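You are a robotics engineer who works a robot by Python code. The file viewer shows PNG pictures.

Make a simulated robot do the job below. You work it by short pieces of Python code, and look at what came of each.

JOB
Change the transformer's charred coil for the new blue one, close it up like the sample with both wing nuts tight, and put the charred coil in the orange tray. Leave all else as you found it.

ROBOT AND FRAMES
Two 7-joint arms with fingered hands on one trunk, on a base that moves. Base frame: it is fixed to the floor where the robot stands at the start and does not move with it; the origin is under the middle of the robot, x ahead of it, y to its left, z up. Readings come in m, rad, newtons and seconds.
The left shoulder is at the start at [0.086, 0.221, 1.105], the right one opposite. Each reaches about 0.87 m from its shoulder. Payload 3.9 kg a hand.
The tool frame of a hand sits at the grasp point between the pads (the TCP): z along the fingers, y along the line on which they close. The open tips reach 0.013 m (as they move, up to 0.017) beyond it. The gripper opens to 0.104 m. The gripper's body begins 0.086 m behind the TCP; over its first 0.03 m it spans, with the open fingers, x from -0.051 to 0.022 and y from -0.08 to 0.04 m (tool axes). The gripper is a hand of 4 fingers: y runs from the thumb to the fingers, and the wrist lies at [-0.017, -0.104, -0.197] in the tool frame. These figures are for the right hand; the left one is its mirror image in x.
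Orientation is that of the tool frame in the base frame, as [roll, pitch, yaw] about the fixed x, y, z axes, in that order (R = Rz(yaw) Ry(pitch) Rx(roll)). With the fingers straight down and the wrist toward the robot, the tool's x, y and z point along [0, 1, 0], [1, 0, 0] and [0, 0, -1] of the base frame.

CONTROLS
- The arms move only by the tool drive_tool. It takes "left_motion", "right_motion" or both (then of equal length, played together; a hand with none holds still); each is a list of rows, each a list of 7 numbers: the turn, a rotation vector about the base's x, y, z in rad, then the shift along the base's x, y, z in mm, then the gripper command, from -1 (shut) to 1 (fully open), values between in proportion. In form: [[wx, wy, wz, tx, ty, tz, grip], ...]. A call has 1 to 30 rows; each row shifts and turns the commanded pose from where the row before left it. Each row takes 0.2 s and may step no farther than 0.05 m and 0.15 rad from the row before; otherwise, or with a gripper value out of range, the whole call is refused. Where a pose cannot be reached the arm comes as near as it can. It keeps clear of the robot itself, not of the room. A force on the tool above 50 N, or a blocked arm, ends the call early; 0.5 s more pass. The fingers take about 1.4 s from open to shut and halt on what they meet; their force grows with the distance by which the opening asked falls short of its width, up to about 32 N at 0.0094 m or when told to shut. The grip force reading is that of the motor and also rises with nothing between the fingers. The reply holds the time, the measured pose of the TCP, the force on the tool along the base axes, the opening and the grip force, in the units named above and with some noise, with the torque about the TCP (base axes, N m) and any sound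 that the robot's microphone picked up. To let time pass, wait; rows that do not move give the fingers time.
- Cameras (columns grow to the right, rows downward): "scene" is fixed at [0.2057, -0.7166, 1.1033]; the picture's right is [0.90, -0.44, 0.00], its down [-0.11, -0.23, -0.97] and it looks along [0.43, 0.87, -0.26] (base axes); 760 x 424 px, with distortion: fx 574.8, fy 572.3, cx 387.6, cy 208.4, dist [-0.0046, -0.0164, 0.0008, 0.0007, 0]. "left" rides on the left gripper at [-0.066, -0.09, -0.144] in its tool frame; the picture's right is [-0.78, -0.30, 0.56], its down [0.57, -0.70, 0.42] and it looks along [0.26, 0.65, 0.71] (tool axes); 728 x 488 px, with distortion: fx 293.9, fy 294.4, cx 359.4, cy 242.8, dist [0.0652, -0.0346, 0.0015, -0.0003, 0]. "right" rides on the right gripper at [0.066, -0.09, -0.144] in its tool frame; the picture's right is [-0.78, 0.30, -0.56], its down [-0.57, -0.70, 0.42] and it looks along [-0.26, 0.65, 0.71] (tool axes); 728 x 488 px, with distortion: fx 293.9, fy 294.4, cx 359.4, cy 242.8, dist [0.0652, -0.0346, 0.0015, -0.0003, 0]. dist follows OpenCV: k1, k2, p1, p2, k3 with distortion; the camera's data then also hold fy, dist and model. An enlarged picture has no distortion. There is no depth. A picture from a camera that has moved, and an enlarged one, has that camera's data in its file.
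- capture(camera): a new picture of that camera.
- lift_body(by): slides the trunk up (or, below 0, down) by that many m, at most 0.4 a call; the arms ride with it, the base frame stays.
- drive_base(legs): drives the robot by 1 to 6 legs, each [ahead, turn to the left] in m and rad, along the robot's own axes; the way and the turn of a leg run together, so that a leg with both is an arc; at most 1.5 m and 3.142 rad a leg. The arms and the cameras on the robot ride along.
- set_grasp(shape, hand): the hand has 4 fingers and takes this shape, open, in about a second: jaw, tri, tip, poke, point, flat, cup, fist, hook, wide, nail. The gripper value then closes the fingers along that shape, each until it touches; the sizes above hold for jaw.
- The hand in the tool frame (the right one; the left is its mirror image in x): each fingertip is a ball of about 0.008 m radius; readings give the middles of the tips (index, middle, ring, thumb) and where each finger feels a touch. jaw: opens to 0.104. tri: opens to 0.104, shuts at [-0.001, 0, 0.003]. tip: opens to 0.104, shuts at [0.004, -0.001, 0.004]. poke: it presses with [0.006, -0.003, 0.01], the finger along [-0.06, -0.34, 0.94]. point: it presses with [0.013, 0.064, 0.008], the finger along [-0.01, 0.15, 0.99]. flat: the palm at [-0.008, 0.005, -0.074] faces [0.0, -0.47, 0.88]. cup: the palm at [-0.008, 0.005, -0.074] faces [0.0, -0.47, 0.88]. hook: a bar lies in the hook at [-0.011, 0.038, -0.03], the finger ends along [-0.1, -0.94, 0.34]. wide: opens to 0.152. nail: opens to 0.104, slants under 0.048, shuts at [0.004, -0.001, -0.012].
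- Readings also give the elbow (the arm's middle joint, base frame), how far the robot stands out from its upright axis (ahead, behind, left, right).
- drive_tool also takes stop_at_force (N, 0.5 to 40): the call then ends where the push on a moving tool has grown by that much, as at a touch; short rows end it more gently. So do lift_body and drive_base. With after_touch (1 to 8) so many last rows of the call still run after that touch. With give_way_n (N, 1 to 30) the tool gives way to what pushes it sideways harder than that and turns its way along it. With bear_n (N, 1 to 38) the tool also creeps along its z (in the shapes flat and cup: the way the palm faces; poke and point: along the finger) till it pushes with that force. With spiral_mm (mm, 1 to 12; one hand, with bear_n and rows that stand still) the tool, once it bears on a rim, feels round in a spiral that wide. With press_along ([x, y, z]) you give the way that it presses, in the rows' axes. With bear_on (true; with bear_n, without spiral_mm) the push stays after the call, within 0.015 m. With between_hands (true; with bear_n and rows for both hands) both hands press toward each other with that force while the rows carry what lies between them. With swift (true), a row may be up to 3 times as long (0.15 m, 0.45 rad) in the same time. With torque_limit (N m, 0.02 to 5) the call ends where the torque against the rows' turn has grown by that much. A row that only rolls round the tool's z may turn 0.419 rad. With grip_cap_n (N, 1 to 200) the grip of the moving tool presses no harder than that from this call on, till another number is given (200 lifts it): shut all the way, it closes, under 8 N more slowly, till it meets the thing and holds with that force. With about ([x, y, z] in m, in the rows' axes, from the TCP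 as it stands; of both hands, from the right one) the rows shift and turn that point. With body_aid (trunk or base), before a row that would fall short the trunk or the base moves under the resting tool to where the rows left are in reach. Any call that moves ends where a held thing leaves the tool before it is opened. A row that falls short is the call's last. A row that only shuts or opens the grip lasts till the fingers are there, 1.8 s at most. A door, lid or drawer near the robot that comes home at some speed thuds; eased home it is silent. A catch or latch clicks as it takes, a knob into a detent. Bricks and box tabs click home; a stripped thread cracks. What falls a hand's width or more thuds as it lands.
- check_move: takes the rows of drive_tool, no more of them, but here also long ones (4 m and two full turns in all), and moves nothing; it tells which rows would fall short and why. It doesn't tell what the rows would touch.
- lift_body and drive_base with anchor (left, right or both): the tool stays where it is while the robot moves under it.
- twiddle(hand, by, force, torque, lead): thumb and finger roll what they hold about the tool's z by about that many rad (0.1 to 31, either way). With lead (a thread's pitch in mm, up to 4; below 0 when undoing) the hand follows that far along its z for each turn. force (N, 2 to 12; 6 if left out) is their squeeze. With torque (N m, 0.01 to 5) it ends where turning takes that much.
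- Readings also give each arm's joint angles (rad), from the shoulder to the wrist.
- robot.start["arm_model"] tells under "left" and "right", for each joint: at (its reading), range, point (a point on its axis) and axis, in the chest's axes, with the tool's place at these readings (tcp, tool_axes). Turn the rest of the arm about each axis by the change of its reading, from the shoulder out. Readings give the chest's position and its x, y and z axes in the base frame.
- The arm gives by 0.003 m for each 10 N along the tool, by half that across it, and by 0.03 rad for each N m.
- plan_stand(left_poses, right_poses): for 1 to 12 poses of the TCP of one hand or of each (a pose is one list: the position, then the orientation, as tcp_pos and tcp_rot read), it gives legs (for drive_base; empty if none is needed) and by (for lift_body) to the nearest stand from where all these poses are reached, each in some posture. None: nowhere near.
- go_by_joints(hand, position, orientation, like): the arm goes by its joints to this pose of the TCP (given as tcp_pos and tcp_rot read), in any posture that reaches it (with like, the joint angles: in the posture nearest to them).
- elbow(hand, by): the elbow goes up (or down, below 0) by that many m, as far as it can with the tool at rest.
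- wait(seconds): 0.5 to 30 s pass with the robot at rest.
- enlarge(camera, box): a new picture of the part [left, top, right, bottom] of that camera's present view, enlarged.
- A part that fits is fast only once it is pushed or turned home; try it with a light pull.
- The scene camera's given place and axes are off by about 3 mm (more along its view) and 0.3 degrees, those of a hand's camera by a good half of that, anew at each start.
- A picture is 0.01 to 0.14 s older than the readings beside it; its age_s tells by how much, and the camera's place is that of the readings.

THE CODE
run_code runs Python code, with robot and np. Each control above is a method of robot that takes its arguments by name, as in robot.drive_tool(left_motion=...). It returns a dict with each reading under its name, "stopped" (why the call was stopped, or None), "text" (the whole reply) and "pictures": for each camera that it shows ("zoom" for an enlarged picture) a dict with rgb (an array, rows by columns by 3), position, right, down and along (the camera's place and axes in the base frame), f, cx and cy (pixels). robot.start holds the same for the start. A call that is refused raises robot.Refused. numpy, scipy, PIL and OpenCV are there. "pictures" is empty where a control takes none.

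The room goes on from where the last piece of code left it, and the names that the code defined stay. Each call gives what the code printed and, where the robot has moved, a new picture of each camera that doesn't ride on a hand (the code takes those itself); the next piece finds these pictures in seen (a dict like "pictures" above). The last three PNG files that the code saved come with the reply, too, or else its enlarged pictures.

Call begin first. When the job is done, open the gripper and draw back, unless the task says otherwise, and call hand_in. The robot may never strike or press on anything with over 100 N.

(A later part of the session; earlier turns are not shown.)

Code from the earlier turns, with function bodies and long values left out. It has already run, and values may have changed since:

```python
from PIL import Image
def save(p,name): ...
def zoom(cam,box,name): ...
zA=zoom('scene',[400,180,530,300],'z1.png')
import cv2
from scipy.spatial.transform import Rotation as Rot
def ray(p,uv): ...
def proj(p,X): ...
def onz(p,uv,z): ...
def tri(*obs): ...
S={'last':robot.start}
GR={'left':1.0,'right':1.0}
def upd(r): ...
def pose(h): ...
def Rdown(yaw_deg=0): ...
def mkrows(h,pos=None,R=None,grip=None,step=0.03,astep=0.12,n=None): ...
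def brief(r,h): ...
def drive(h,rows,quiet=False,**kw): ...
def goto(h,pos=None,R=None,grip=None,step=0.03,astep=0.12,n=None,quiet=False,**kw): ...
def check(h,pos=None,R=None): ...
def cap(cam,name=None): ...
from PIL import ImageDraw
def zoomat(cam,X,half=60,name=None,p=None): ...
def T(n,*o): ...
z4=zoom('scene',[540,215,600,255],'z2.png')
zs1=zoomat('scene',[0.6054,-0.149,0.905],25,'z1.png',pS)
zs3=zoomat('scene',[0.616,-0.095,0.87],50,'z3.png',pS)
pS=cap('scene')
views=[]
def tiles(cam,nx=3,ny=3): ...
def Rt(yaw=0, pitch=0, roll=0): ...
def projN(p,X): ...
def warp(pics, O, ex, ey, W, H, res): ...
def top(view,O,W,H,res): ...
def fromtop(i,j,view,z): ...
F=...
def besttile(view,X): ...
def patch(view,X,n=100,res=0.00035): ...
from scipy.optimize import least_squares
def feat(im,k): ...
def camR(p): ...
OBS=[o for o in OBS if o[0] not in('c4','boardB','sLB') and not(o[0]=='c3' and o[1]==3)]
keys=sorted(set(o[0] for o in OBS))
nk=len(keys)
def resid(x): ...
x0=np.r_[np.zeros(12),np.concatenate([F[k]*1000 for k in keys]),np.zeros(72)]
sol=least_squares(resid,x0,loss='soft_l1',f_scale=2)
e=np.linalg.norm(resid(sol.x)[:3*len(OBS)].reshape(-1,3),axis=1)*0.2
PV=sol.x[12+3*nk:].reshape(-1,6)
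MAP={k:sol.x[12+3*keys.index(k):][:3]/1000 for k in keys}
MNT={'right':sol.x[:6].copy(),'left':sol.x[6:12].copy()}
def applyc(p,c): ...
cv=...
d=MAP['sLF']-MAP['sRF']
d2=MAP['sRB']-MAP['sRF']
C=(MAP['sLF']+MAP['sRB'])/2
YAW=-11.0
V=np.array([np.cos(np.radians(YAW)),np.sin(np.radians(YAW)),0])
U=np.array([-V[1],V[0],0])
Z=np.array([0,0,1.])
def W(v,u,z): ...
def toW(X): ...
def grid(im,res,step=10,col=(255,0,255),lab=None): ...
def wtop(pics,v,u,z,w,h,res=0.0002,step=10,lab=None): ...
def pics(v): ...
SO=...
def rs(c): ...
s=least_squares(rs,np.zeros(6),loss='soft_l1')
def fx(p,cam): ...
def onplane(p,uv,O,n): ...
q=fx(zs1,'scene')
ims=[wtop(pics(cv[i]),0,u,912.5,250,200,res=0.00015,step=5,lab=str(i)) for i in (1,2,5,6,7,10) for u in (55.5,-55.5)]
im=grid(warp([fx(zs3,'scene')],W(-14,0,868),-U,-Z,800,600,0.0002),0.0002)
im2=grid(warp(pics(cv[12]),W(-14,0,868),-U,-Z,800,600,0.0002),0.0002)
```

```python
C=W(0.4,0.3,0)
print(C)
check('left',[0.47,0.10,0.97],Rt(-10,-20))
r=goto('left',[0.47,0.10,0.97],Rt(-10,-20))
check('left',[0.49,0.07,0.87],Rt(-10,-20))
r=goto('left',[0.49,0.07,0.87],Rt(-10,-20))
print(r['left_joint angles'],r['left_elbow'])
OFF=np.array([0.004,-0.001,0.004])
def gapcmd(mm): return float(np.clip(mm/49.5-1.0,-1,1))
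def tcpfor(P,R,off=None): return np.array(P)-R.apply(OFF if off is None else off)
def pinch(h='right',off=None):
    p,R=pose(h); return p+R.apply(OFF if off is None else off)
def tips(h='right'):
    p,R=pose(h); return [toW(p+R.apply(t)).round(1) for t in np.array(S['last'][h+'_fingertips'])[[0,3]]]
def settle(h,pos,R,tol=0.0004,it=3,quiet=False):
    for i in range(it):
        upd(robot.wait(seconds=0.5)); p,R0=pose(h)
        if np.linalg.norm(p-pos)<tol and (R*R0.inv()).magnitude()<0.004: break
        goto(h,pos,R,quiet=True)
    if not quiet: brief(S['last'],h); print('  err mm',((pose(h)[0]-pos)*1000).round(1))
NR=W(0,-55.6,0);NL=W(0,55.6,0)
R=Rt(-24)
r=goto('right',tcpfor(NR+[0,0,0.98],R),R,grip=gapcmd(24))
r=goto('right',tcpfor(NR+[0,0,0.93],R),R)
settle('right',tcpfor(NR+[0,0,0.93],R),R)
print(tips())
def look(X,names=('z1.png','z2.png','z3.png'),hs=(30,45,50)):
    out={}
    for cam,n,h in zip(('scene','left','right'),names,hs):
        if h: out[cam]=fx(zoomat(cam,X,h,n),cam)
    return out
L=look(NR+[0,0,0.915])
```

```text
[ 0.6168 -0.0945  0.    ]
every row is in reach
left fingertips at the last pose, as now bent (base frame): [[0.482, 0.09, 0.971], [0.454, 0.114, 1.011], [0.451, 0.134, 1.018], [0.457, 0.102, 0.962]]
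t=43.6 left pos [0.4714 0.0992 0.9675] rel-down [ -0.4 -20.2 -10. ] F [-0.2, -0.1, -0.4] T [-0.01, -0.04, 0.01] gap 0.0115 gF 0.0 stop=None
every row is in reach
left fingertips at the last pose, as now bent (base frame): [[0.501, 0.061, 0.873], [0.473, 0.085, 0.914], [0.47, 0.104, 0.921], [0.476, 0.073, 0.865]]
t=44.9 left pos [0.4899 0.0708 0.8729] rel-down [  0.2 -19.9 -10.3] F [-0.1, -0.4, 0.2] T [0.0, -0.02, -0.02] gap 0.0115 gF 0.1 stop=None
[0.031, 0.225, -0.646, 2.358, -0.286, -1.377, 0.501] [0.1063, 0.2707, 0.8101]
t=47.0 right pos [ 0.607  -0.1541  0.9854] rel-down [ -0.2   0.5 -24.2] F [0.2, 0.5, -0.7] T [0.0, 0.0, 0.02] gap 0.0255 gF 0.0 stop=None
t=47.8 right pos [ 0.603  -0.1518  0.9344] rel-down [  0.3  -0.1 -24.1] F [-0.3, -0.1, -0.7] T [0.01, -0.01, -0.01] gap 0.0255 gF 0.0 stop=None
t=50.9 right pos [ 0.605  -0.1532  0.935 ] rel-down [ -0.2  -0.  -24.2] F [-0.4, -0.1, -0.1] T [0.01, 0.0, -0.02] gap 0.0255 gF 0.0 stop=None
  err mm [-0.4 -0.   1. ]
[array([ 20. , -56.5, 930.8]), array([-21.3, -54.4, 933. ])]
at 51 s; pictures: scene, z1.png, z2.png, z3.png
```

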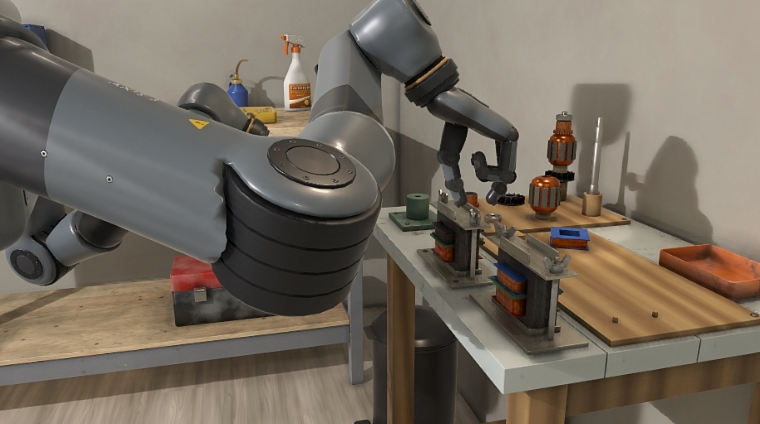

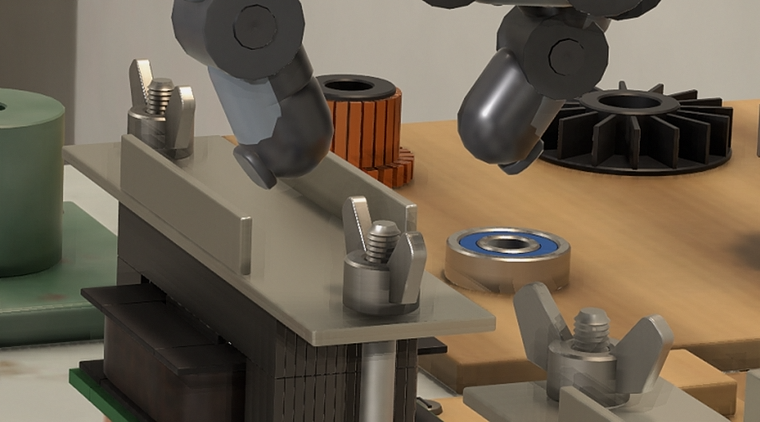

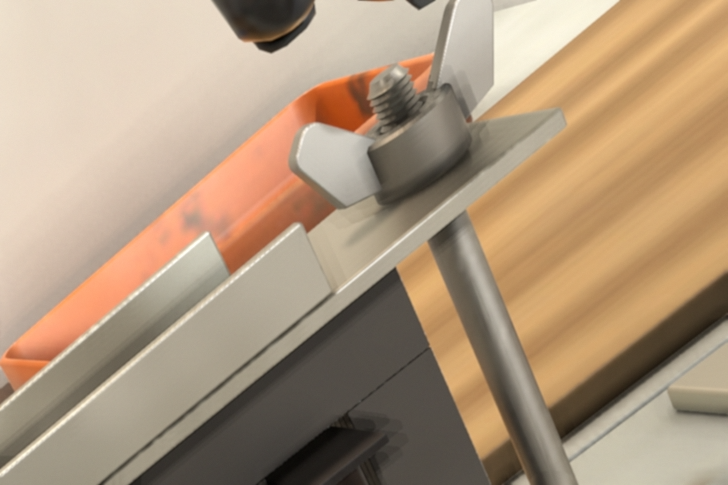

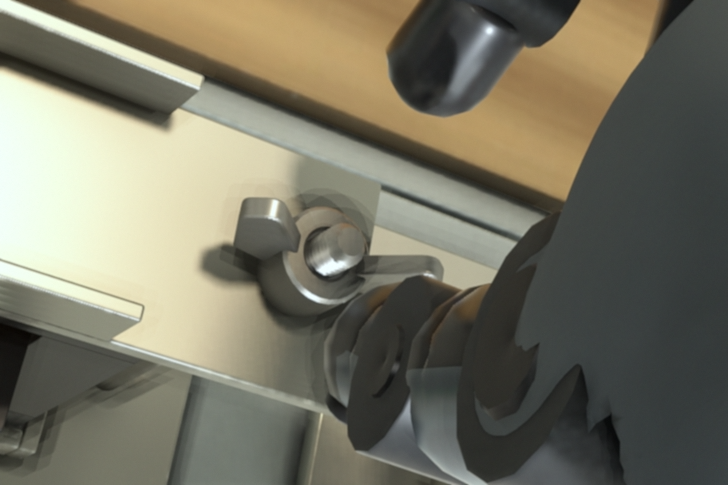

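```python
r=goto('right',pose('right')[0]+[0,0,0.04])
r=upd(robot.set_grasp(shape='tri',hand='right')); GR['right']=1.0
for mm in [60,34,24,14,8,4]:
    r=drive('right',[[0,0,0,0,0,0,gapcmd(mm)]],quiet=True); print(mm,r['right_finger_gap'],(np.array(r['right_fingertips'])*1000).round(1).tolist())
r=drive('right',[[0,0,0,0,0,0,gapcmd(12)]],quiet=True)
L=look(pose('right')[0],hs=(45,80,80))
```

```text
t=51.7 right pos [ 0.6036 -0.1528  0.976 ] rel-down [ -0.2  -0.  -24.1] F [0.2, -0.2, -0.3] T [0.03, 0.01, 0.01] gap 0.0255 gF 0.1 stop=None
60 0.0641 [[10.3, 40.2, 3.5], [-11.3, 40.6, 4.1], [-30.1, -6.5, -54.4], [1.2, -40.6, 3.4]]
34 0.0341 [[8.8, 25.3, 4.5], [-11.5, 26.5, 3.9], [-30.1, -6.5, -54.4], [-0.6, -25.3, 2.9]]
24 0.0248 [[8.8, 19.4, 3.9], [-10.8, 19.3, 4.2], [-30.1, -6.5, -54.4], [0.8, -19.5, 1.8]]
14 0.0119 [[8.3, 14.7, 4.4], [-11.4, 14.9, 4.9], [-30.1, -6.5, -54.4], [0.4, -15.9, 2.6]]
8 0.0073 [[8.2, 11.1, 3.5], [-11.2, 11.8, 3.9], [-30.1, -6.5, -54.4], [0.1, -13.4, 3.5]]
4 0.0035 [[7.1, 9.9, 3.8], [-10.5, 9.9, 3.5], [-30.1, -6.5, -54.4], [0.3, -10.8, 3.2]]
at 59 s; pictures: scene, z1.png, z2.png, z3.png
```

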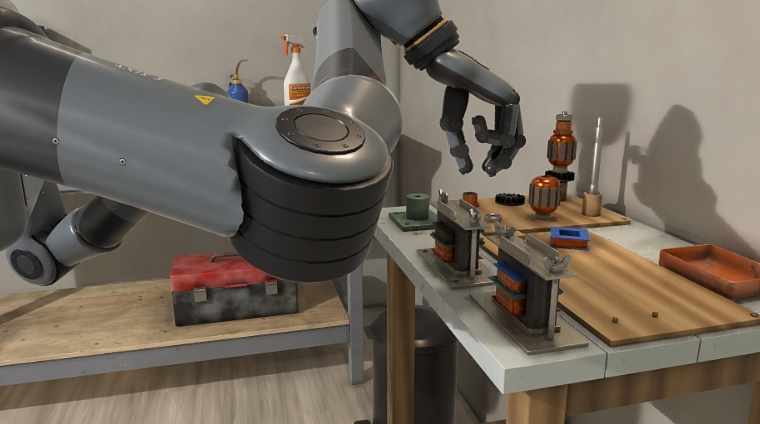

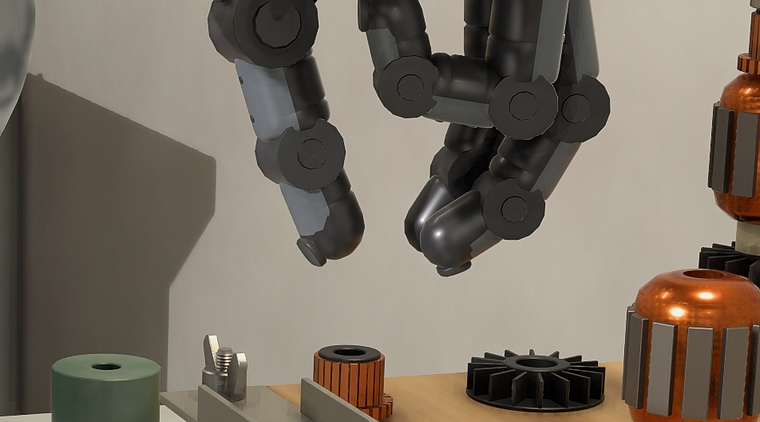

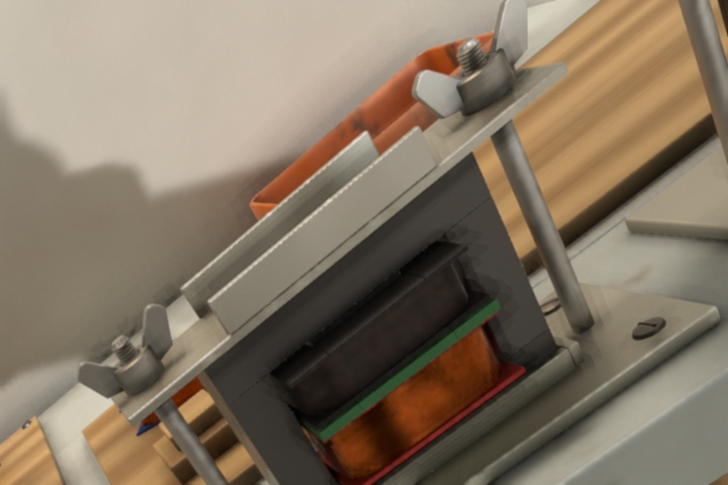

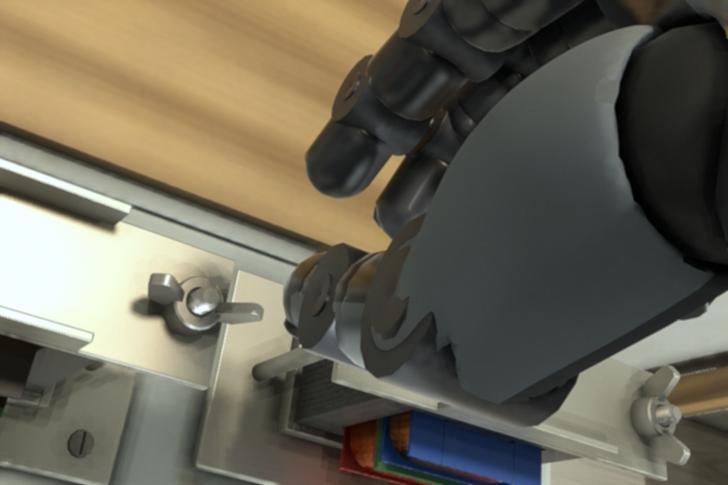

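```python
OFF=np.array([-0.001,0.0015,0.004])
def tips(h='right'):
    p,R=pose(h); return np.array([toW(p+R.apply(t)).round(1) for t in np.array(S['last'][h+'_fingertips'])[[0,1,3]]]).tolist()
def side(cam,v,u,z,w=40,h=28,res=0.0001,step=5):
    # upright view with a grid: scene on the plane u=const, left on the plane v=const
    X=W(v,u,z); p=cap(cam); dist=np.linalg.norm(X-p['position'])
    half=max(max(h*0.6,w*0.42 if cam=='scene' else w*0.62)/1000*p['f']/dist*(1.0 if cam=='scene' else 1.35),20)
    q=fx(zoomat(cam,X,half,None,p),cam)
    ex=V if cam=='scene' else -U
    return grid(warp([fx(p,cam),q],X,ex,-Z,int(w/1000/res),int(h/1000/res),res),res,step,lab=f'{cam} v{v} u{u} z{z}')
def two(v,u,z,w=70,h=50,res=0.0001,name='a.png',step=5):
    Image.fromarray(np.hstack([side('scene',v,u,z,w,h,res,step),side('left',v,u,z,w,h,res,step)])).save(name)
R=Rt(-11)
for y in (79,-101): check('right',tcpfor(NR+[0,0,0.93],Rt(y)),Rt(y))
r=goto('right',tcpfor(NR+[0,0,0.93],R),R,grip=gapcmd(20))
r=goto('right',tcpfor(NR+[0,0,0.913],R),R,step=0.005,stop_at_force=3)
settle('right',tcpfor(NR+[0,0,0.913],R),R)
print(tips())
two(0,-55.6,910)
zoomat('right',NR+[0,0,0.91],45,'z3.png');
```

```text
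every row is in reach
right fingertips at the last pose, as now bent (base frame): [[0.601, -0.136, 0.928], [0.619, -0.139, 0.928], [0.634, -0.164, 0.986], [0.603, -0.166, 0.929]]
every row is in reach
right fingertips at the last pose, as now bent (base frame): [[0.613, -0.163, 0.928], [0.595, -0.16, 0.928], [0.58, -0.135, 0.986], [0.611, -0.133, 0.929]]
t=60.3 right pos [ 0.6026 -0.1465  0.9326] rel-down [  0.3  -0.2 -11.2] F [0.1, -0.2, -0.6] T [-0.01, -0.01, -0.03] gap 0.0198 gF 0.1 stop=None
t=61.4 right pos [ 0.6087 -0.1491  0.9171] rel-down [  0.1   0.  -11. ] F [-0.7, -0.2, 0.4] T [0.0, -0.02, -0.01] gap 0.0198 gF 0.1 stop=None
t=64.5 right pos [ 0.6056 -0.1489  0.9163] rel-down [ -0.2   0.1 -11.1] F [1.0, -0.6, 1.1] T [0.03, 0.04, 0.0] gap 0.0198 gF 0.1 stop=None
  err mm [ 0.7 -1.1 -0.7]
[[18.7, -47.9, 912.1], [17.1, -67.1, 912.6], [-19.9, -55.5, 912.2]]
at 65 s; pictures: scene, a.png, z3.png
```

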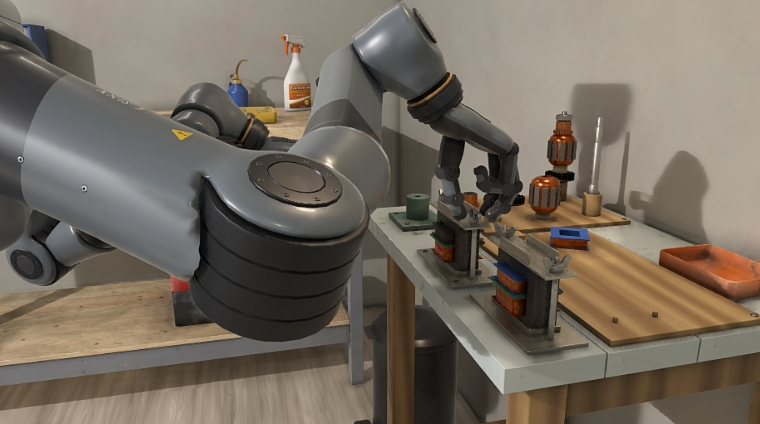

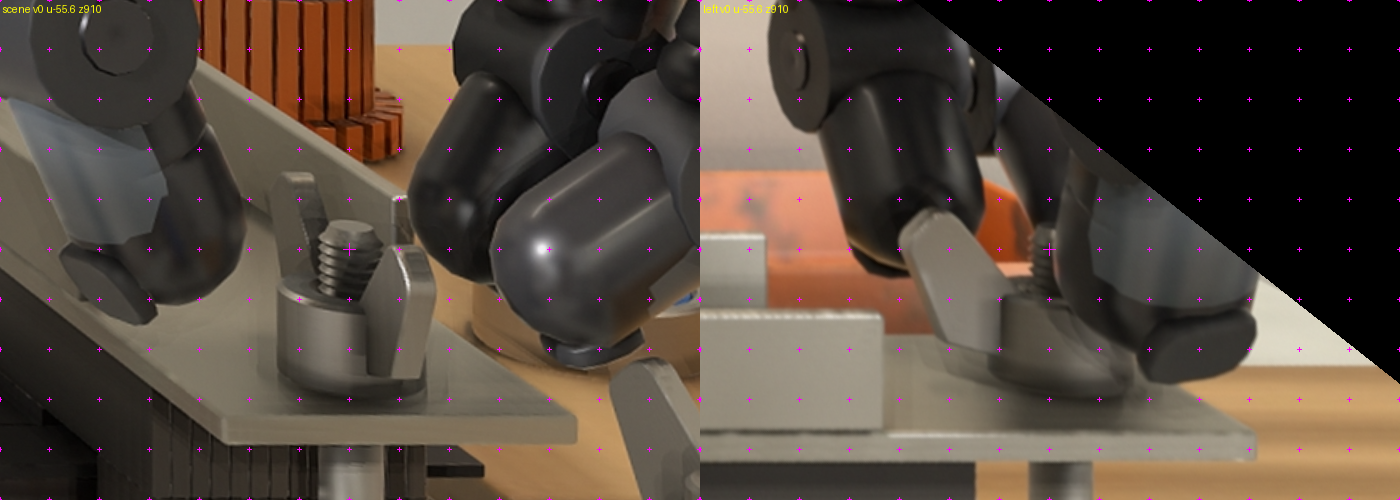

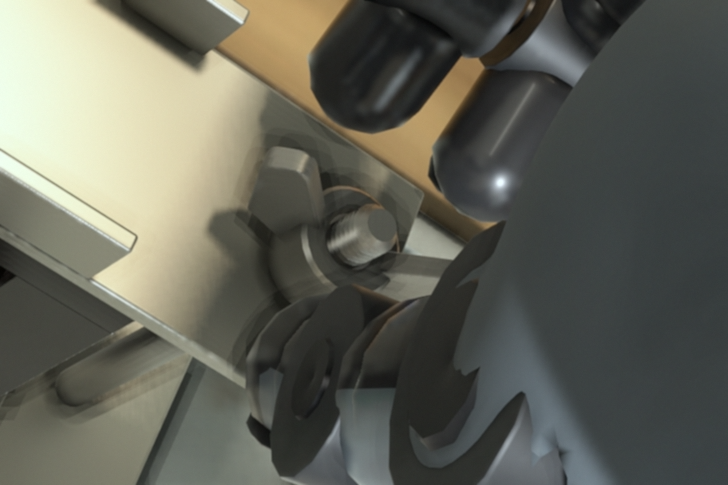

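```python
g=GR['right']
def st(lab):
    p,R=pose('right'); print(lab,((p-P0)*1000).round(1),np.degrees((R*R0_.inv()).as_rotvec()).round(2),S['last']['chest position'])
P0,R0_=pose('right')
drive('right',[[0,0,0,0,0,10,g]]*2,quiet=True); st('up20')
for i in range(2): upd(robot.wait(seconds=0.5)); st('wait')
for i in range(2): drive('right',[[0,0,0,0,0,0,g]]*2,quiet=True); st('zero')
for d in [(1,0,0),(1,0,0),(1,0,0),(-1,0,0),(-1,0,0),(-1,0,0),(0,1,0),(0,1,0),(0,-1,0),(0,-1,0),(0,0,1),(0,0,-1),(0,0,-1),(0,0,1)]:
    drive('right',[[0,0,0,*d,g]],quiet=True); st(str(d))
upd(robot.wait(seconds=1)); st('wait')
```

```text
up20 [-0.5  1.3 20.8] [0. 0. 0.] [0.0006, 0.0009, 1.0978]
wait [-0.3  1.4 20.6] [0. 0. 0.] [0.0007, 0.001, 1.0978]
wait [-0.3  1.4 20.5] [0. 0. 0.] [0.0007, 0.001, 1.0978]
zero [-0.3  1.4 20.5] [0. 0. 0.] [0.0007, 0.001, 1.0978]
zero [-0.3  1.4 20.6] [0. 0. 0.] [0.0007, 0.001, 1.0978]
(1, 0, 0) [ 0.4  0.6 20.1] [ 0.01  0.06 -0.  ] [0.0007, 0.001, 1.0978]
(1, 0, 0) [ 0.4  0.7 20.2] [0. 0. 0.] [0.0006, 0.0011, 1.0978]
(1, 0, 0) [ 1.7  0.2 20.6] [0. 0. 0.] [0.0007, 0.001, 1.0978]
(-1, 0, 0) [ 1.4 -0.6 21.4] [0. 0. 0.] [0.0006, 0.001, 1.0978]
(-1, 0, 0) [-0.9  0.2 19.9] [0. 0. 0.] [0.0006, 0.0011, 1.0978]
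(-1, 0, 0) [-1.7 -0.3 21.3] [0. 0. 0.] [0.0006, 0.001, 1.0978]
(0, 1, 0) [-1.4  0.9 20.3] [ 0.01  0.06 -0.  ] [0.0007, 0.0011, 1.0978]
(0, 1, 0) [-1.8  3.6 19.9] [0. 0. 0.] [0.0007, 0.001, 1.0978]
(0, -1, 0) [-1.3  2.1 19.6] [0. 0. 0.] [0.0007, 0.0011, 1.0978]
(0, -1, 0) [-0.7  0.  20.2] [0. 0. 0.] [0.0006, 0.001, 1.0978]
(0, 0, 1) [-1.7  1.6 20.2] [0. 0. 0.] [0.0007, 0.001, 1.0978]
(0, 0, -1) [-2.5 -0.8 19.8] [0. 0. 0.] [0.0007, 0.0011, 1.0978]
(0, 0, -1) [-2.   1.2 18.7] [0. 0. 0.] [0.0007, 0.001, 1.0978]
(0, 0, 1) [-1.9  0.7 18.8] [0. 0. 0.] [0.0007, 0.001, 1.0978]
wait [-1.8  0.7 18.9] [0. 0. 0.] [0.0007, 0.001, 1.0978]
at 75 s; pictures: scene
```

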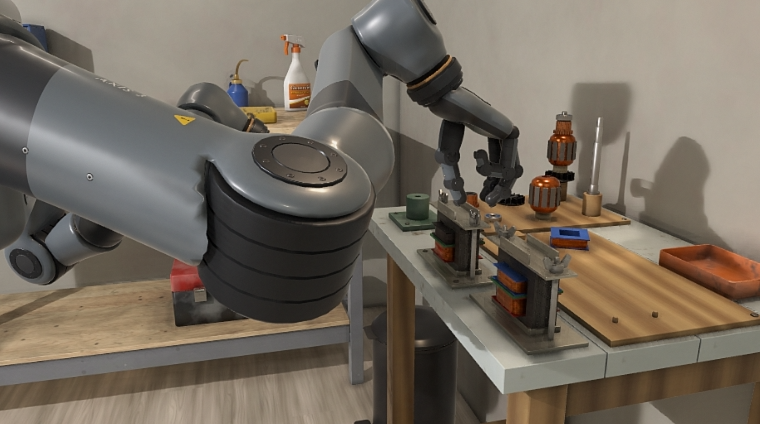

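```python
Xt=pose('right')[0]+[-0.015,0,0.01]
def snapS():
    q=fx(zoomat('scene',Xt,30,None,pS),'scene')
    return cv2.cvtColor(warp([q],Xt,np.array(q['right']),-Z,500,400,0.0001),cv2.COLOR_RGB2GRAY).astype(np.float32)
im0=snapS(); Image.fromarray(im0.astype(np.uint8)).save('a.png')
tp=im0[60:260,100:260]
P0,R0_=pose('right'); rt=np.array(pS['right']); cum=np.zeros(3)
for d in [(1,0,0),(1,0,0),(0,0,1),(-1,0,0),(-1,0,0),(0,0,-1),(0,0,-.5),(0,0,.5),(.3,0,0),(-.3,0,0)]:
    drive('right',[[0,0,0,*d,g]],quiet=True); cum+=d
    m=cv2.matchTemplate(snapS(),tp,cv2.TM_CCOEFF_NORMED);_,mx,_,(i,j)=cv2.minMaxLoc(m)
    e=(pose('right')[0]-P0)*1000
    print('cmd',round(cum@rt,2),cum[2],' seen',(i-100)/10,-(j-60)/10,round(mx,2),' read',round(e@rt,2),round(e[2],2))
```

```text
cmd 0.9 0.0  seen 1.1 1.1 1.0  read 2.02 0.5
cmd 1.79 0.0  seen 1.0 1.1 1.0  read 2.02 0.4
cmd 1.79 1.0  seen 1.3 1.7 1.0  read 0.64 1.8
cmd 0.9 1.0  seen 0.6 1.3 1.0  read 1.39 2.7
cmd 0.0 1.0  seen -0.2 1.0 1.0  read -0.18 1.8
cmd 0.0 0.0  seen -0.1 0.9 1.0  read -0.05 1.7
cmd 0.0 -0.5  seen 1.2 -0.5 1.0  read 0.44 1.2
cmd 0.0 0.0  seen 1.0 -0.2 0.99  read 0.26 1.4
cmd 0.27 0.0  seen 1.0 -0.2 1.0  read 0.85 0.0
cmd 0.0 0.0  seen 1.0 -0.1 1.0  read 0.85 0.0
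at 79 s; pictures: scene, a.png
```

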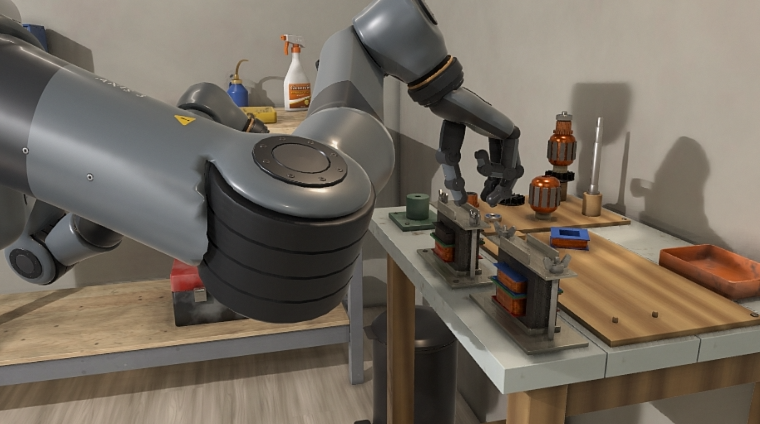

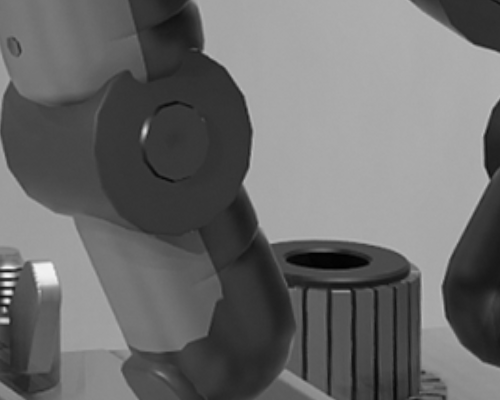

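```python
EST={h:list(pose(h)) for h in ('left','right')}
def resetest(h): EST[h]=list(pose(h))
def mkrows(h,pos=None,R=None,grip=None,step=0.03,astep=0.12,n=None):
    p0,R0=EST[h]
    dp=np.zeros(3) if pos is None else np.array(pos,float)-p0
    w=np.zeros(3) if R is None else (R*R0.inv()).as_rotvec()
    if n is None: n=max(1,int(np.ceil(np.linalg.norm(dp)/step)),int(np.ceil(np.linalg.norm(w)/astep)))
    g=GR[h] if grip is None else grip
    return [list(w/n)+list(dp/n*1000)+[g] for _ in range(n)]
def drive(h,rows,quiet=False,gain=0.25,**kw):
    r=None
    for i in range(0,len(rows),30):
        rr=[[float(x) for x in row] for row in rows[i:i+30]]
        r=upd(robot.drive_tool(**{h+'_motion':rr},**kw))
        GR[h]=rr[-1][6]
        p,R=EST[h]; moved=False
        ab=R.inv().apply(np.array(kw['about'])) if 'about' in kw else np.zeros(3)
        for row in rr:
            q=p+R.apply(ab)+np.array(row[3:6])/1000; R=Rot.from_rotvec(row[:3])*R; p=q-R.apply(ab)
            moved|=any(abs(x)>0 for x in row[:6])
        pm,Rm=pose(h)
        if r['stopped'] or 'bear_n' in kw or 'give_way_n' in kw or np.linalg.norm(pm-p)>0.006 or (Rm*R.inv()).magnitude()>0.06: p,R=pm,Rm
        elif moved and gain: p=p+gain*(pm-p); R=Rot.from_rotvec(gain*(Rm*R.inv()).as_rotvec())*R
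        EST[h]=[p,R]
        if r['stopped']: break
    if not quiet: brief(r,h)
    return r
def brief(r,h):
    p,R=pose(h); e=(R*Rdown(0).inv()).as_euler('xyz',degrees=True); F=np.array(r[h+'_contact_force'])
    print(f"t={r['time']} {h} P(v,u,z) {toW(p+R.apply(OFF)).round(1)} est {toW(EST[h][0]+EST[h][1].apply(OFF)).round(1)} ang {e.round(1)} F(v,u,z) {np.array([F@V,F@U,F[2]]).round(1)} T {r[h+'_ft_torque']} gap {r[h+'_finger_gap']} gF {r[h+'_gripper_force']}"+(f" STOP={r['stopped']}" if r['stopped'] else ''))
    for l in r['text'].split('\n'):
        if any(w in l.lower() for w in ('sound','heard','click','thud','crack','microphone')): print('   >>',l)
def gp(v,u,z,yaw=None,h='right',R=None,**kw):
    R=R if R is not None else (EST[h][1] if yaw is None else Rt(yaw))
    return goto(h,tcpfor(W(v,u,z),R),R,**kw)
def grip(mm,h='right',n=1,**kw): return drive(h,[[0,0,0,0,0,0,-1 if mm is None else gapcmd(mm)]]*n,**kw)
def still(h='right',n=3,**kw): return drive(h,[[0,0,0,0,0,0,GR[h]]]*n,**kw)
def turn(deg,dz=0,h='right',astep=0.15,**kw):
    n=max(1,int(np.ceil(abs(np.radians(deg))/astep)))
    return drive(h,[[0,0,np.radians(deg)/n,0,0,dz/n,GR[h]]]*n,about=[float(x) for x in EST[h][1].apply(OFF)],**kw)
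for z in (930,925,920,915): gp(0,-55.6,z,-11)
gp(0,-55.6,909.5,-11,step=0.003,stop_at_force=3)
r=grip(None,grip_cap_n=15); still(); print(tips()); print(r['text'])
two(0,-55.6,910)
```

```text
t=79.4 right P(v,u,z) [  1.4 -55.  931. ] est [  0.3 -55.4 930.2] ang [  0.2  -0.  -11.1] F(v,u,z) [0.1 0.  0.1] T [-0.02, 0.0, 0.01] gap 0.0198 gF 0.1
t=79.9 right P(v,u,z) [  0.4 -53.3 926.5] est [  0.1 -55.  925.4] ang [  0.2  -0.  -11.1] F(v,u,z) [ 0.6  0.1 -0.7] T [0.01, -0.01, 0.01] gap 0.0198 gF 0.3
t=80.5 right P(v,u,z) [ -1.  -56.8 920.2] est [ -0.2 -55.9 920. ] ang [  0.2   0.  -11.1] F(v,u,z) [ 0.1  0.2 -0.7] T [-0.01, 0.0, 0.0] gap 0.0198 gF 0.0
t=81.0 right P(v,u,z) [ -0.  -57.5 915.5] est [ -0.  -56.1 915.1] ang [  0.1   0.  -11.1] F(v,u,z) [ 0.9 -0.4 -0.8] T [-0.01, 0.02, -0.01] gap 0.0198 gF 0.0
t=81.9 right P(v,u,z) [ -1.1 -56.4 908.9] est [ -0.3 -55.8 909.3] ang [  0.2  -0.  -11.1] F(v,u,z) [ 0.2 -0.1  0. ] T [0.0, -0.02, -0.03] gap 0.0198 gF 0.1
t=83.4 right P(v,u,z) [ -0.5 -54.9 911.1] est [ -0.3 -55.8 909.3] ang [  0.2  -0.  -11.1] F(v,u,z) [2.4 0.4 3. ] T [-0.03, 0.02, 0.03] gap 0.0027 gF 4.8
t=84.2 right P(v,u,z) [ -0.4 -54.8 911.1] est [ -0.3 -55.8 909.3] ang [  0.2  -0.  -11.1] F(v,u,z) [2.2 0.8 1.8] T [-0.01, 0.02, 0.0] gap 0.0025 gF 4.7
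[[6.0, -46.8, 911.2], [5.7, -65.5, 910.5], [-12.3, -53.5, 913.0]]
time: 83.4
left_tcp_pos: [0.4901, 0.071, 0.8732]
left_tcp_rot: [2.795, -0.004, 1.393]
left_contact_force: [0.3, 0.0, -0.8]
left_mean force: [0.14, -0.05, 0.07]
left_ft_torque: [0.0, -0.01, -0.01]
left_finger_gap: 0.0115
left_gripper_force: 0.0
left_shape: tip
left_fingertips: [[-0.008, 0.0125, 0.0041], [0.0106, -0.003, -0.0452], [0.0306, -0.0066, -0.0546], [-0.0008, -0.0156, 0.0037]]
left_joint angles: [0.03, 0.225, -0.646, 2.356, -0.286, -1.374, 0.501]
left_elbow: [0.1017, 0.271, 0.81]
right_tcp_pos: [0.6045, -0.147, 0.9151]
right_tcp_rot: [3.141, -0.003, 1.377]
right_contact_force: [2.4, -0.1, 3.0]
right_mean force: [0.86, 0.13, 1.0]
right_ft_torque: [-0.03, 0.02, 0.03]
right_finger_gap: 0.0027
right_gripper_force: 4.8
right_shape: tri
right_fingertips: [[0.007, 0.0079, 0.0039], [-0.0117, 0.0076, 0.0046], [-0.0294, -0.0065, -0.0577], [0.0003, -0.0104, 0.0021]]
right_touch: [[0.0064, 0.0028, 0.0059], [-0.0095, 0.0031, 0.0048], -, [-0.0009, -0.0063, 0.0078]]
right_joint angles: [0.827, 0.869, -0.75, 2.016, 0.632, -1.628, 1.208]
right_elbow: [0.2823, -0.4006, 0.9929]
right joints allow a turn about the tool's z of: [2.269, -3.84]
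trunk travel left (down, up): [-0.55, 0.39]
robot x, y, heading: [-0.0004, -0.0037, -0.002]
stands out: [0.653, 0.235, 0.345, 0.474]
chest position: [0.0007, 0.0012, 1.0978]
chest axes: [[1.0, 0.0002, -0.0002], [-0.0002, 1.0, -0.0001], [0.0002, 0.0001, 1.0]]
at 84 s; pictures: scene, a.png
```

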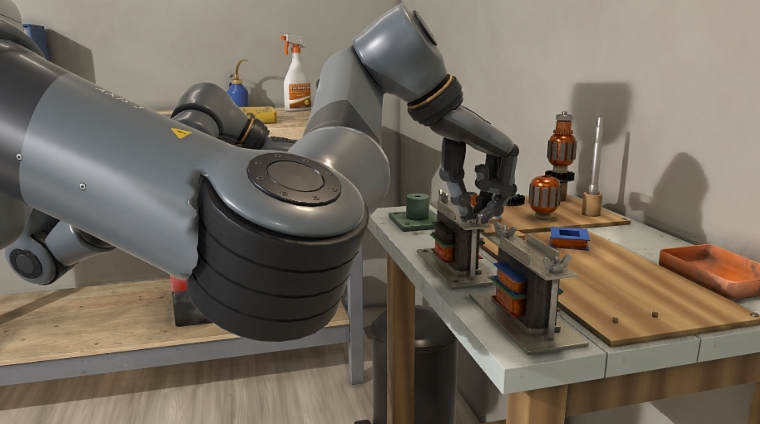

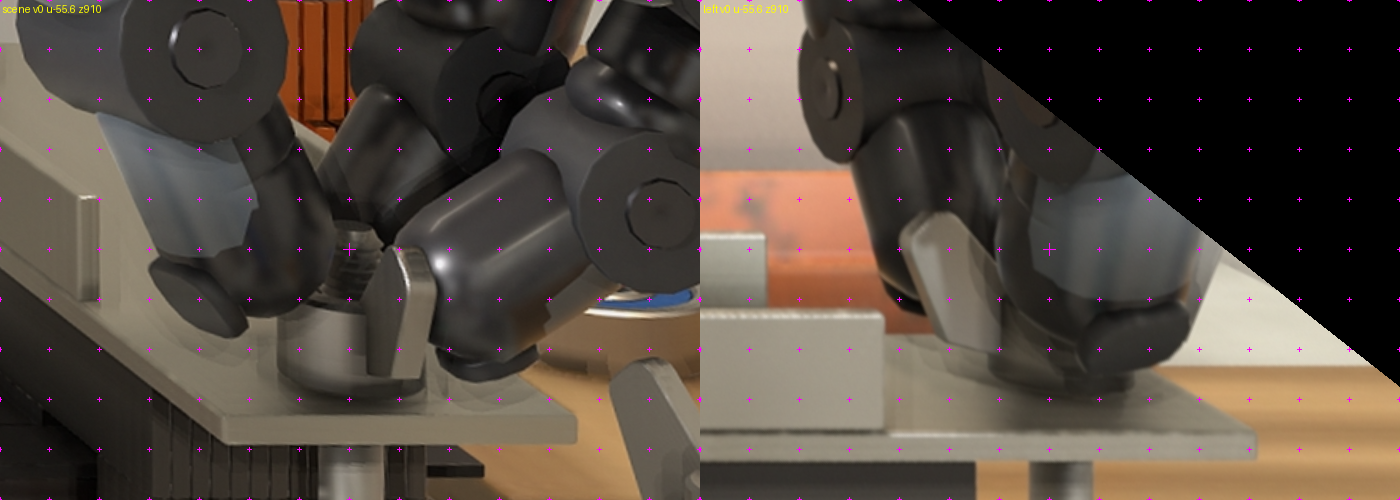

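```python
r=grip(None,grip_cap_n=200)
for i in range(8):
    r=turn(5,gain=0); print('    ',tips())
two(0,-55.6,910)
zoomat('right',NR+[0,0,0.91],45,'z3.png');
```

```text
t=84.7 right P(v,u,z) [ -0.4 -54.8 911.2] est [ -0.3 -55.8 909.3] ang [  0.2  -0.  -11.1] F(v,u,z) [2.3 1.1 2.3] T [-0.03, -0.03, 0.0] gap 0.002 gF 4.8
t=85.4 right P(v,u,z) [  0.7 -55.6 911.7] est [ -0.3 -55.8 909.3] ang [-0.1  0.  -5.9] F(v,u,z) [3.5 0.3 2.5] T [0.02, 0.0, -0.03] gap 0.0011 gF 8.4
     [[6.3, -47.4, 910.8], [7.8, -64.6, 912.1], [-10.0, -56.2, 913.5]]
t=86.1 right P(v,u,z) [  1.1 -55.6 911.9] est [ -0.3 -55.8 909.3] ang [-0.2 -0.3 -1.2] F(v,u,z) [3.9 0.2 3.3] T [-0.01, -0.05, -0.04] gap 0.0002 gF 13.8
     [[6.0, -47.0, 911.0], [7.5, -65.1, 912.3], [-8.3, -55.4, 913.5]]
t=86.8 right P(v,u,z) [  1.1 -55.6 912.1] est [ -0.3 -55.8 909.3] ang [-0.2 -0.1  3.9] F(v,u,z) [ 3.3 -2.   2.2] T [-0.05, 0.0, -0.09] gap 0.0002 gF 19.2
     [[5.2, -46.6, 911.2], [6.8, -65.2, 912.9], [-7.7, -55.4, 913.7]]
t=87.5 right P(v,u,z) [  0.3 -54.1 912.2] est [ -0.3 -55.8 909.3] ang [-0.5 -0.1  9. ] F(v,u,z) [ 1.3 -2.9  3.6] T [-0.07, 0.0, -0.07] gap 0.0002 gF 25.2
     [[3.6, -44.7, 911.3], [6.5, -62.2, 911.8], [-8.4, -54.6, 913.8]]
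t=88.2 right P(v,u,z) [  0.5 -57.1 912.8] est [ -0.3 -55.8 909.3] ang [-0.1 -0.4 14.1] F(v,u,z) [ 0.3 -3.2  6.8] T [-0.08, 0.03, -0.09] gap 0.0002 gF 28.5
     [[2.9, -47.5, 912.0], [9.0, -63.8, 913.6], [-5.3, -58.6, 917.5]]
t=88.8 right P(v,u,z) [  0.6 -57.  913. ] est [ -0.3 -55.8 909.3] ang [-0.1 -0.1 18.9] F(v,u,z) [ 1.9 -3.8  7.5] T [-0.07, 0.02, -0.09] gap 0.0002 gF 28.5
     [[2.2, -47.2, 912.1], [9.6, -62.9, 913.7], [-5.0, -58.9, 917.7]]
t=89.3 right P(v,u,z) [  0.6 -57.  913. ] est [ -0.3 -55.8 909.3] ang [-0.2 -0.1 23.8] F(v,u,z) [ 3.  -0.8  6.4] T [-0.1, 0.0, -0.05] gap 0.0002 gF 28.7
     [[1.4, -47.1, 912.1], [10.1, -62.1, 913.8], [-4.8, -59.4, 917.7]]
t=90.1 right P(v,u,z) [  0.9 -54.7 913.8] est [  0.9 -54.7 913.8] ang [-0.3 -0.  27.6] F(v,u,z) [1.7 1.4 2.8] T [-0.01, 0.08, -0.1] gap 0.0002 gF 31.9 STOP=stopped in row 1 (right hand): the held thing left the tool; the commanded pose is now the measured one
     [[1.0, -44.8, 912.9], [8.8, -61.4, 914.3], [-1.6, -56.7, 917.8]]
at 90 s; pictures: scene, a.png, z3.png
```

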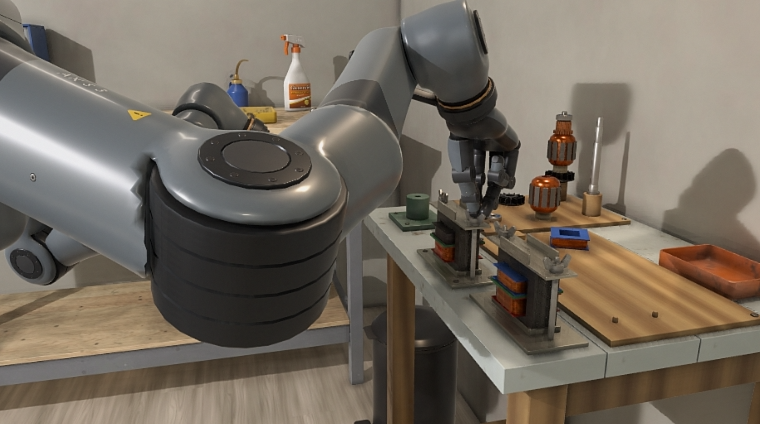

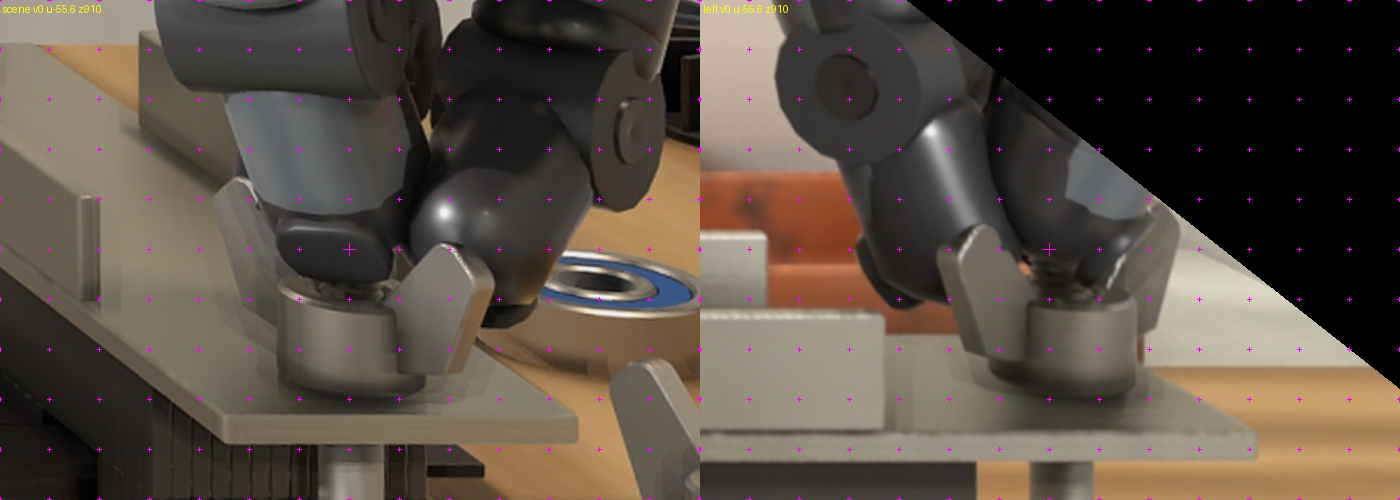

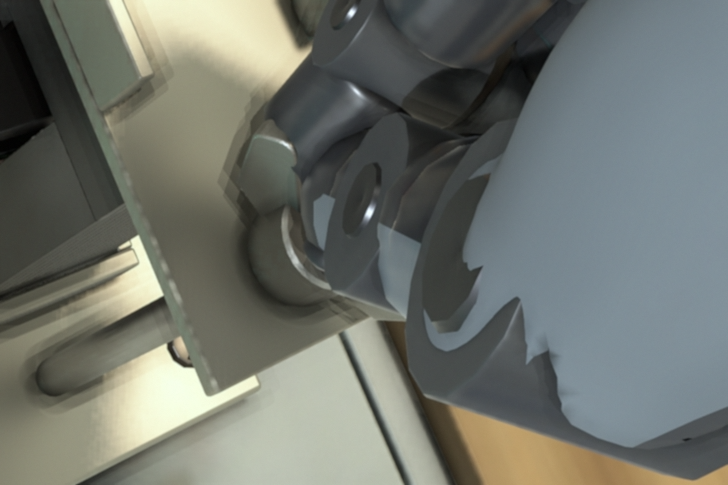

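```python
grip(20); 
p=toW(pinch())
gp(p[0],p[1],935,step=0.01)
gp(0,-55.6,975,-11)
r=upd(robot.set_grasp(shape='poke',hand='right')); GR['right']=1.0
print(r['right_fingertips'],r['right_finger_gap'])
R=Rt(-11,-12)
gp(0,-55.6,945,R=R)
print(tips())
two(0,-55.6,945,140,120,0.0002,step=10)
zoomat('right',NR+[0,0,0.92],60,'z3.png');
```

```text
t=91.7 right P(v,u,z) [  1.  -56.2 913.8] est [  0.9 -54.7 913.8] ang [-0.3 -0.1 27.7] F(v,u,z) [-1.3 -1.  -0.3] T [0.02, 0.0, -0.02] gap 0.0227 gF 0.0
t=92.7 right P(v,u,z) [ -0.7 -57.7 936.5] est [  0.6 -56.6 935.4] ang [-0.3 -0.3 27.7] F(v,u,z) [-0.2 -0.  -0.2] T [-0.03, 0.0, -0.01] gap 0.0227 gF 0.0
t=94.5 right P(v,u,z) [  0.8 -56.2 973.6] est [  0.2 -55.7 974.7] ang [ -0.1  -0.1 -11.2] F(v,u,z) [-0.2  0.6  0.2] T [0.01, -0.02, -0.03] gap 0.0227 gF 0.0
[[0.0069, 0.0027, 0.0037], [-0.0107, -0.0033, -0.0408], [-0.0289, -0.0069, -0.0473], [0.0135, 0.0001, -0.0355]] 0.0
t=97.0 right P(v,u,z) [ -0.2 -53.9 943.3] est [ -0.  -55.2 944.6] ang [  0.2 -12.1 -11.2] F(v,u,z) [-0.2  0.7 -0.1] T [0.02, 0.02, -0.01] gap 0.0 gF 0.1
[[-1.6, -45.6, 944.3], [-15.7, -64.0, 990.9], [-13.2, -45.8, 985.2]]
at 97 s; pictures: scene, a.png, z3.png
```

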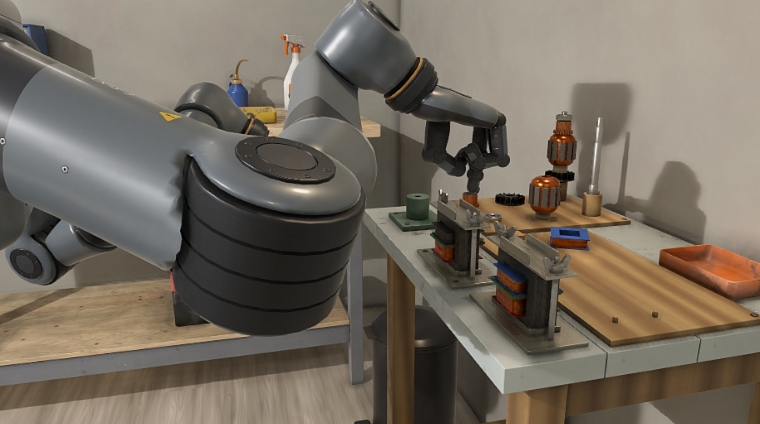

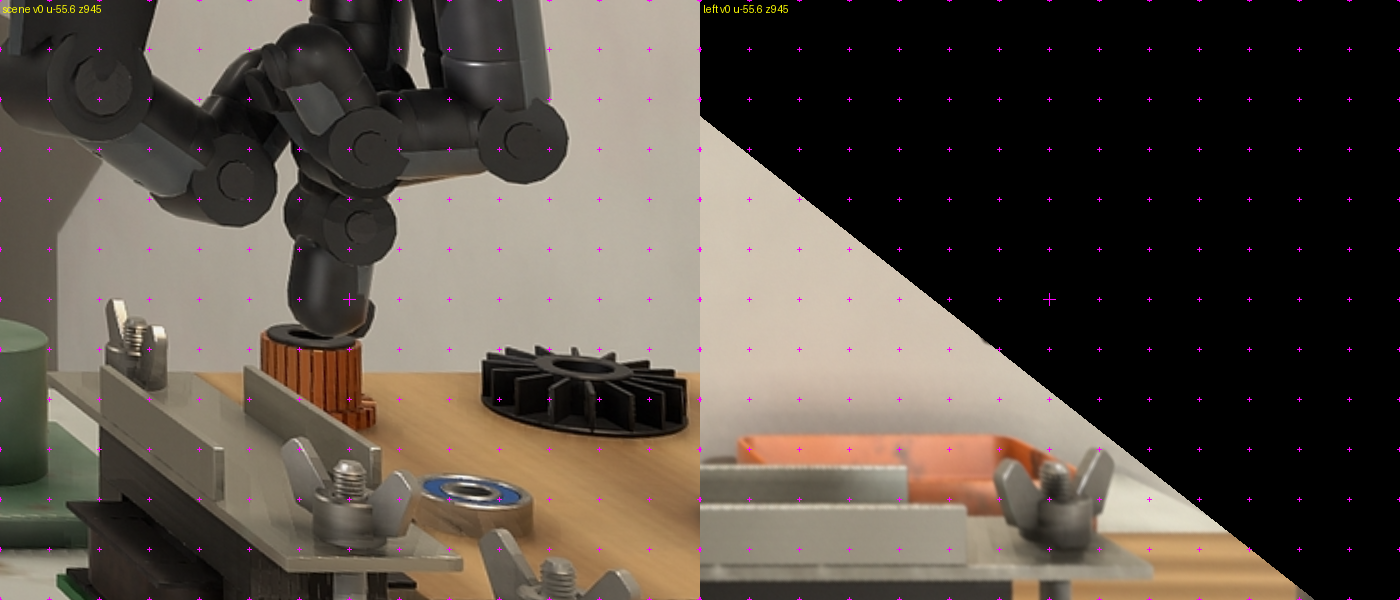

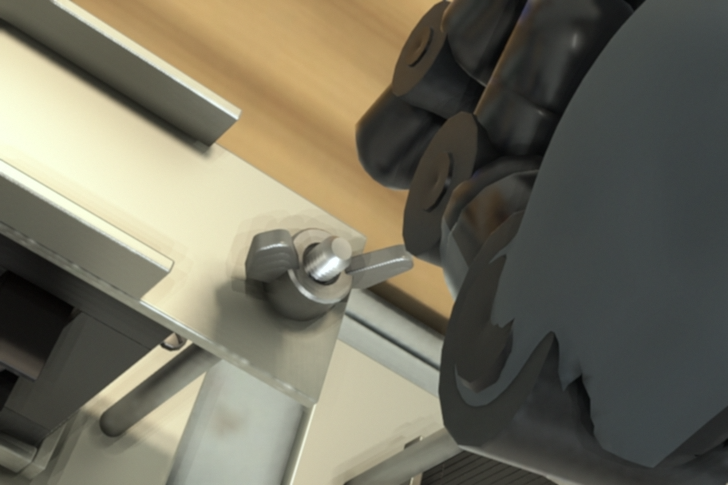

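```python
CAMOFF={'left':np.array([-0.066,-0.09,-0.144]),'right':np.array([0.066,-0.09,-0.144])}
def camto(h,P,R,**kw): return goto(h,np.array(P)-R.apply(CAMOFF[h]),R,**kw)
print(toW(cap('left')['position']))
Rl=Rt(-25,-30); check('left',W(-250,30,965)-Rl.apply(CAMOFF['left']),Rl)
camto('left',W(-250,30,965),Rl); print(toW(pose('left')[0]))
OFF=np.array([0.0069,0.0027,0.0037])
def topview(v,u,z,w=50,h=50,res=0.0001,cam='right',step=5):
    X=W(v,u,z); p=cap(cam); dist=np.linalg.norm(X-p['position'])
    q=fx(zoomat(cam,X,max(max(w,h)*0.65/1000*p['f']/dist,25),None,p),cam)
    return grid(warp([fx(p,cam),q],X,-U,-V,int(w/1000/res),int(h/1000/res),res),res,step,lab=f'{cam} top v{v} u{u} z{z}')
def three(v,u,z,w=50,h=50,res=0.0001,name='a.png',step=5,ztop=None):
    Image.fromarray(np.hstack([side('scene',v,u,z,w,h,res,step),side('left',v,u,z,w,h,res,step),topview(v,u,ztop or z,w,h,res,step=step)])).save(name)
three(0,-55.6,914)
cap('left','l.png');
```

```text
[-287.133    68.6861  977.1   ]
every row is in reach
left fingertips at the last pose, as now bent (base frame): [[0.55, -0.034, 0.889], [0.523, 0.0, 0.923], [0.524, 0.02, 0.929], [0.531, -0.016, 0.875]]
t=98.5 left P(v,u,z) [-88.2  57.3 884.1] est [-86.3  56.3 883. ] ang [ -0.1 -30.  -24.9] F(v,u,z) [ 0.1  0.3 -0.6] T [-0.04, 0.02, 0.03] gap 0.0115 gF 0.0
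[-91.2032  59.0951 886.8   ]
at 98 s; pictures: scene, a.png, l.png
```

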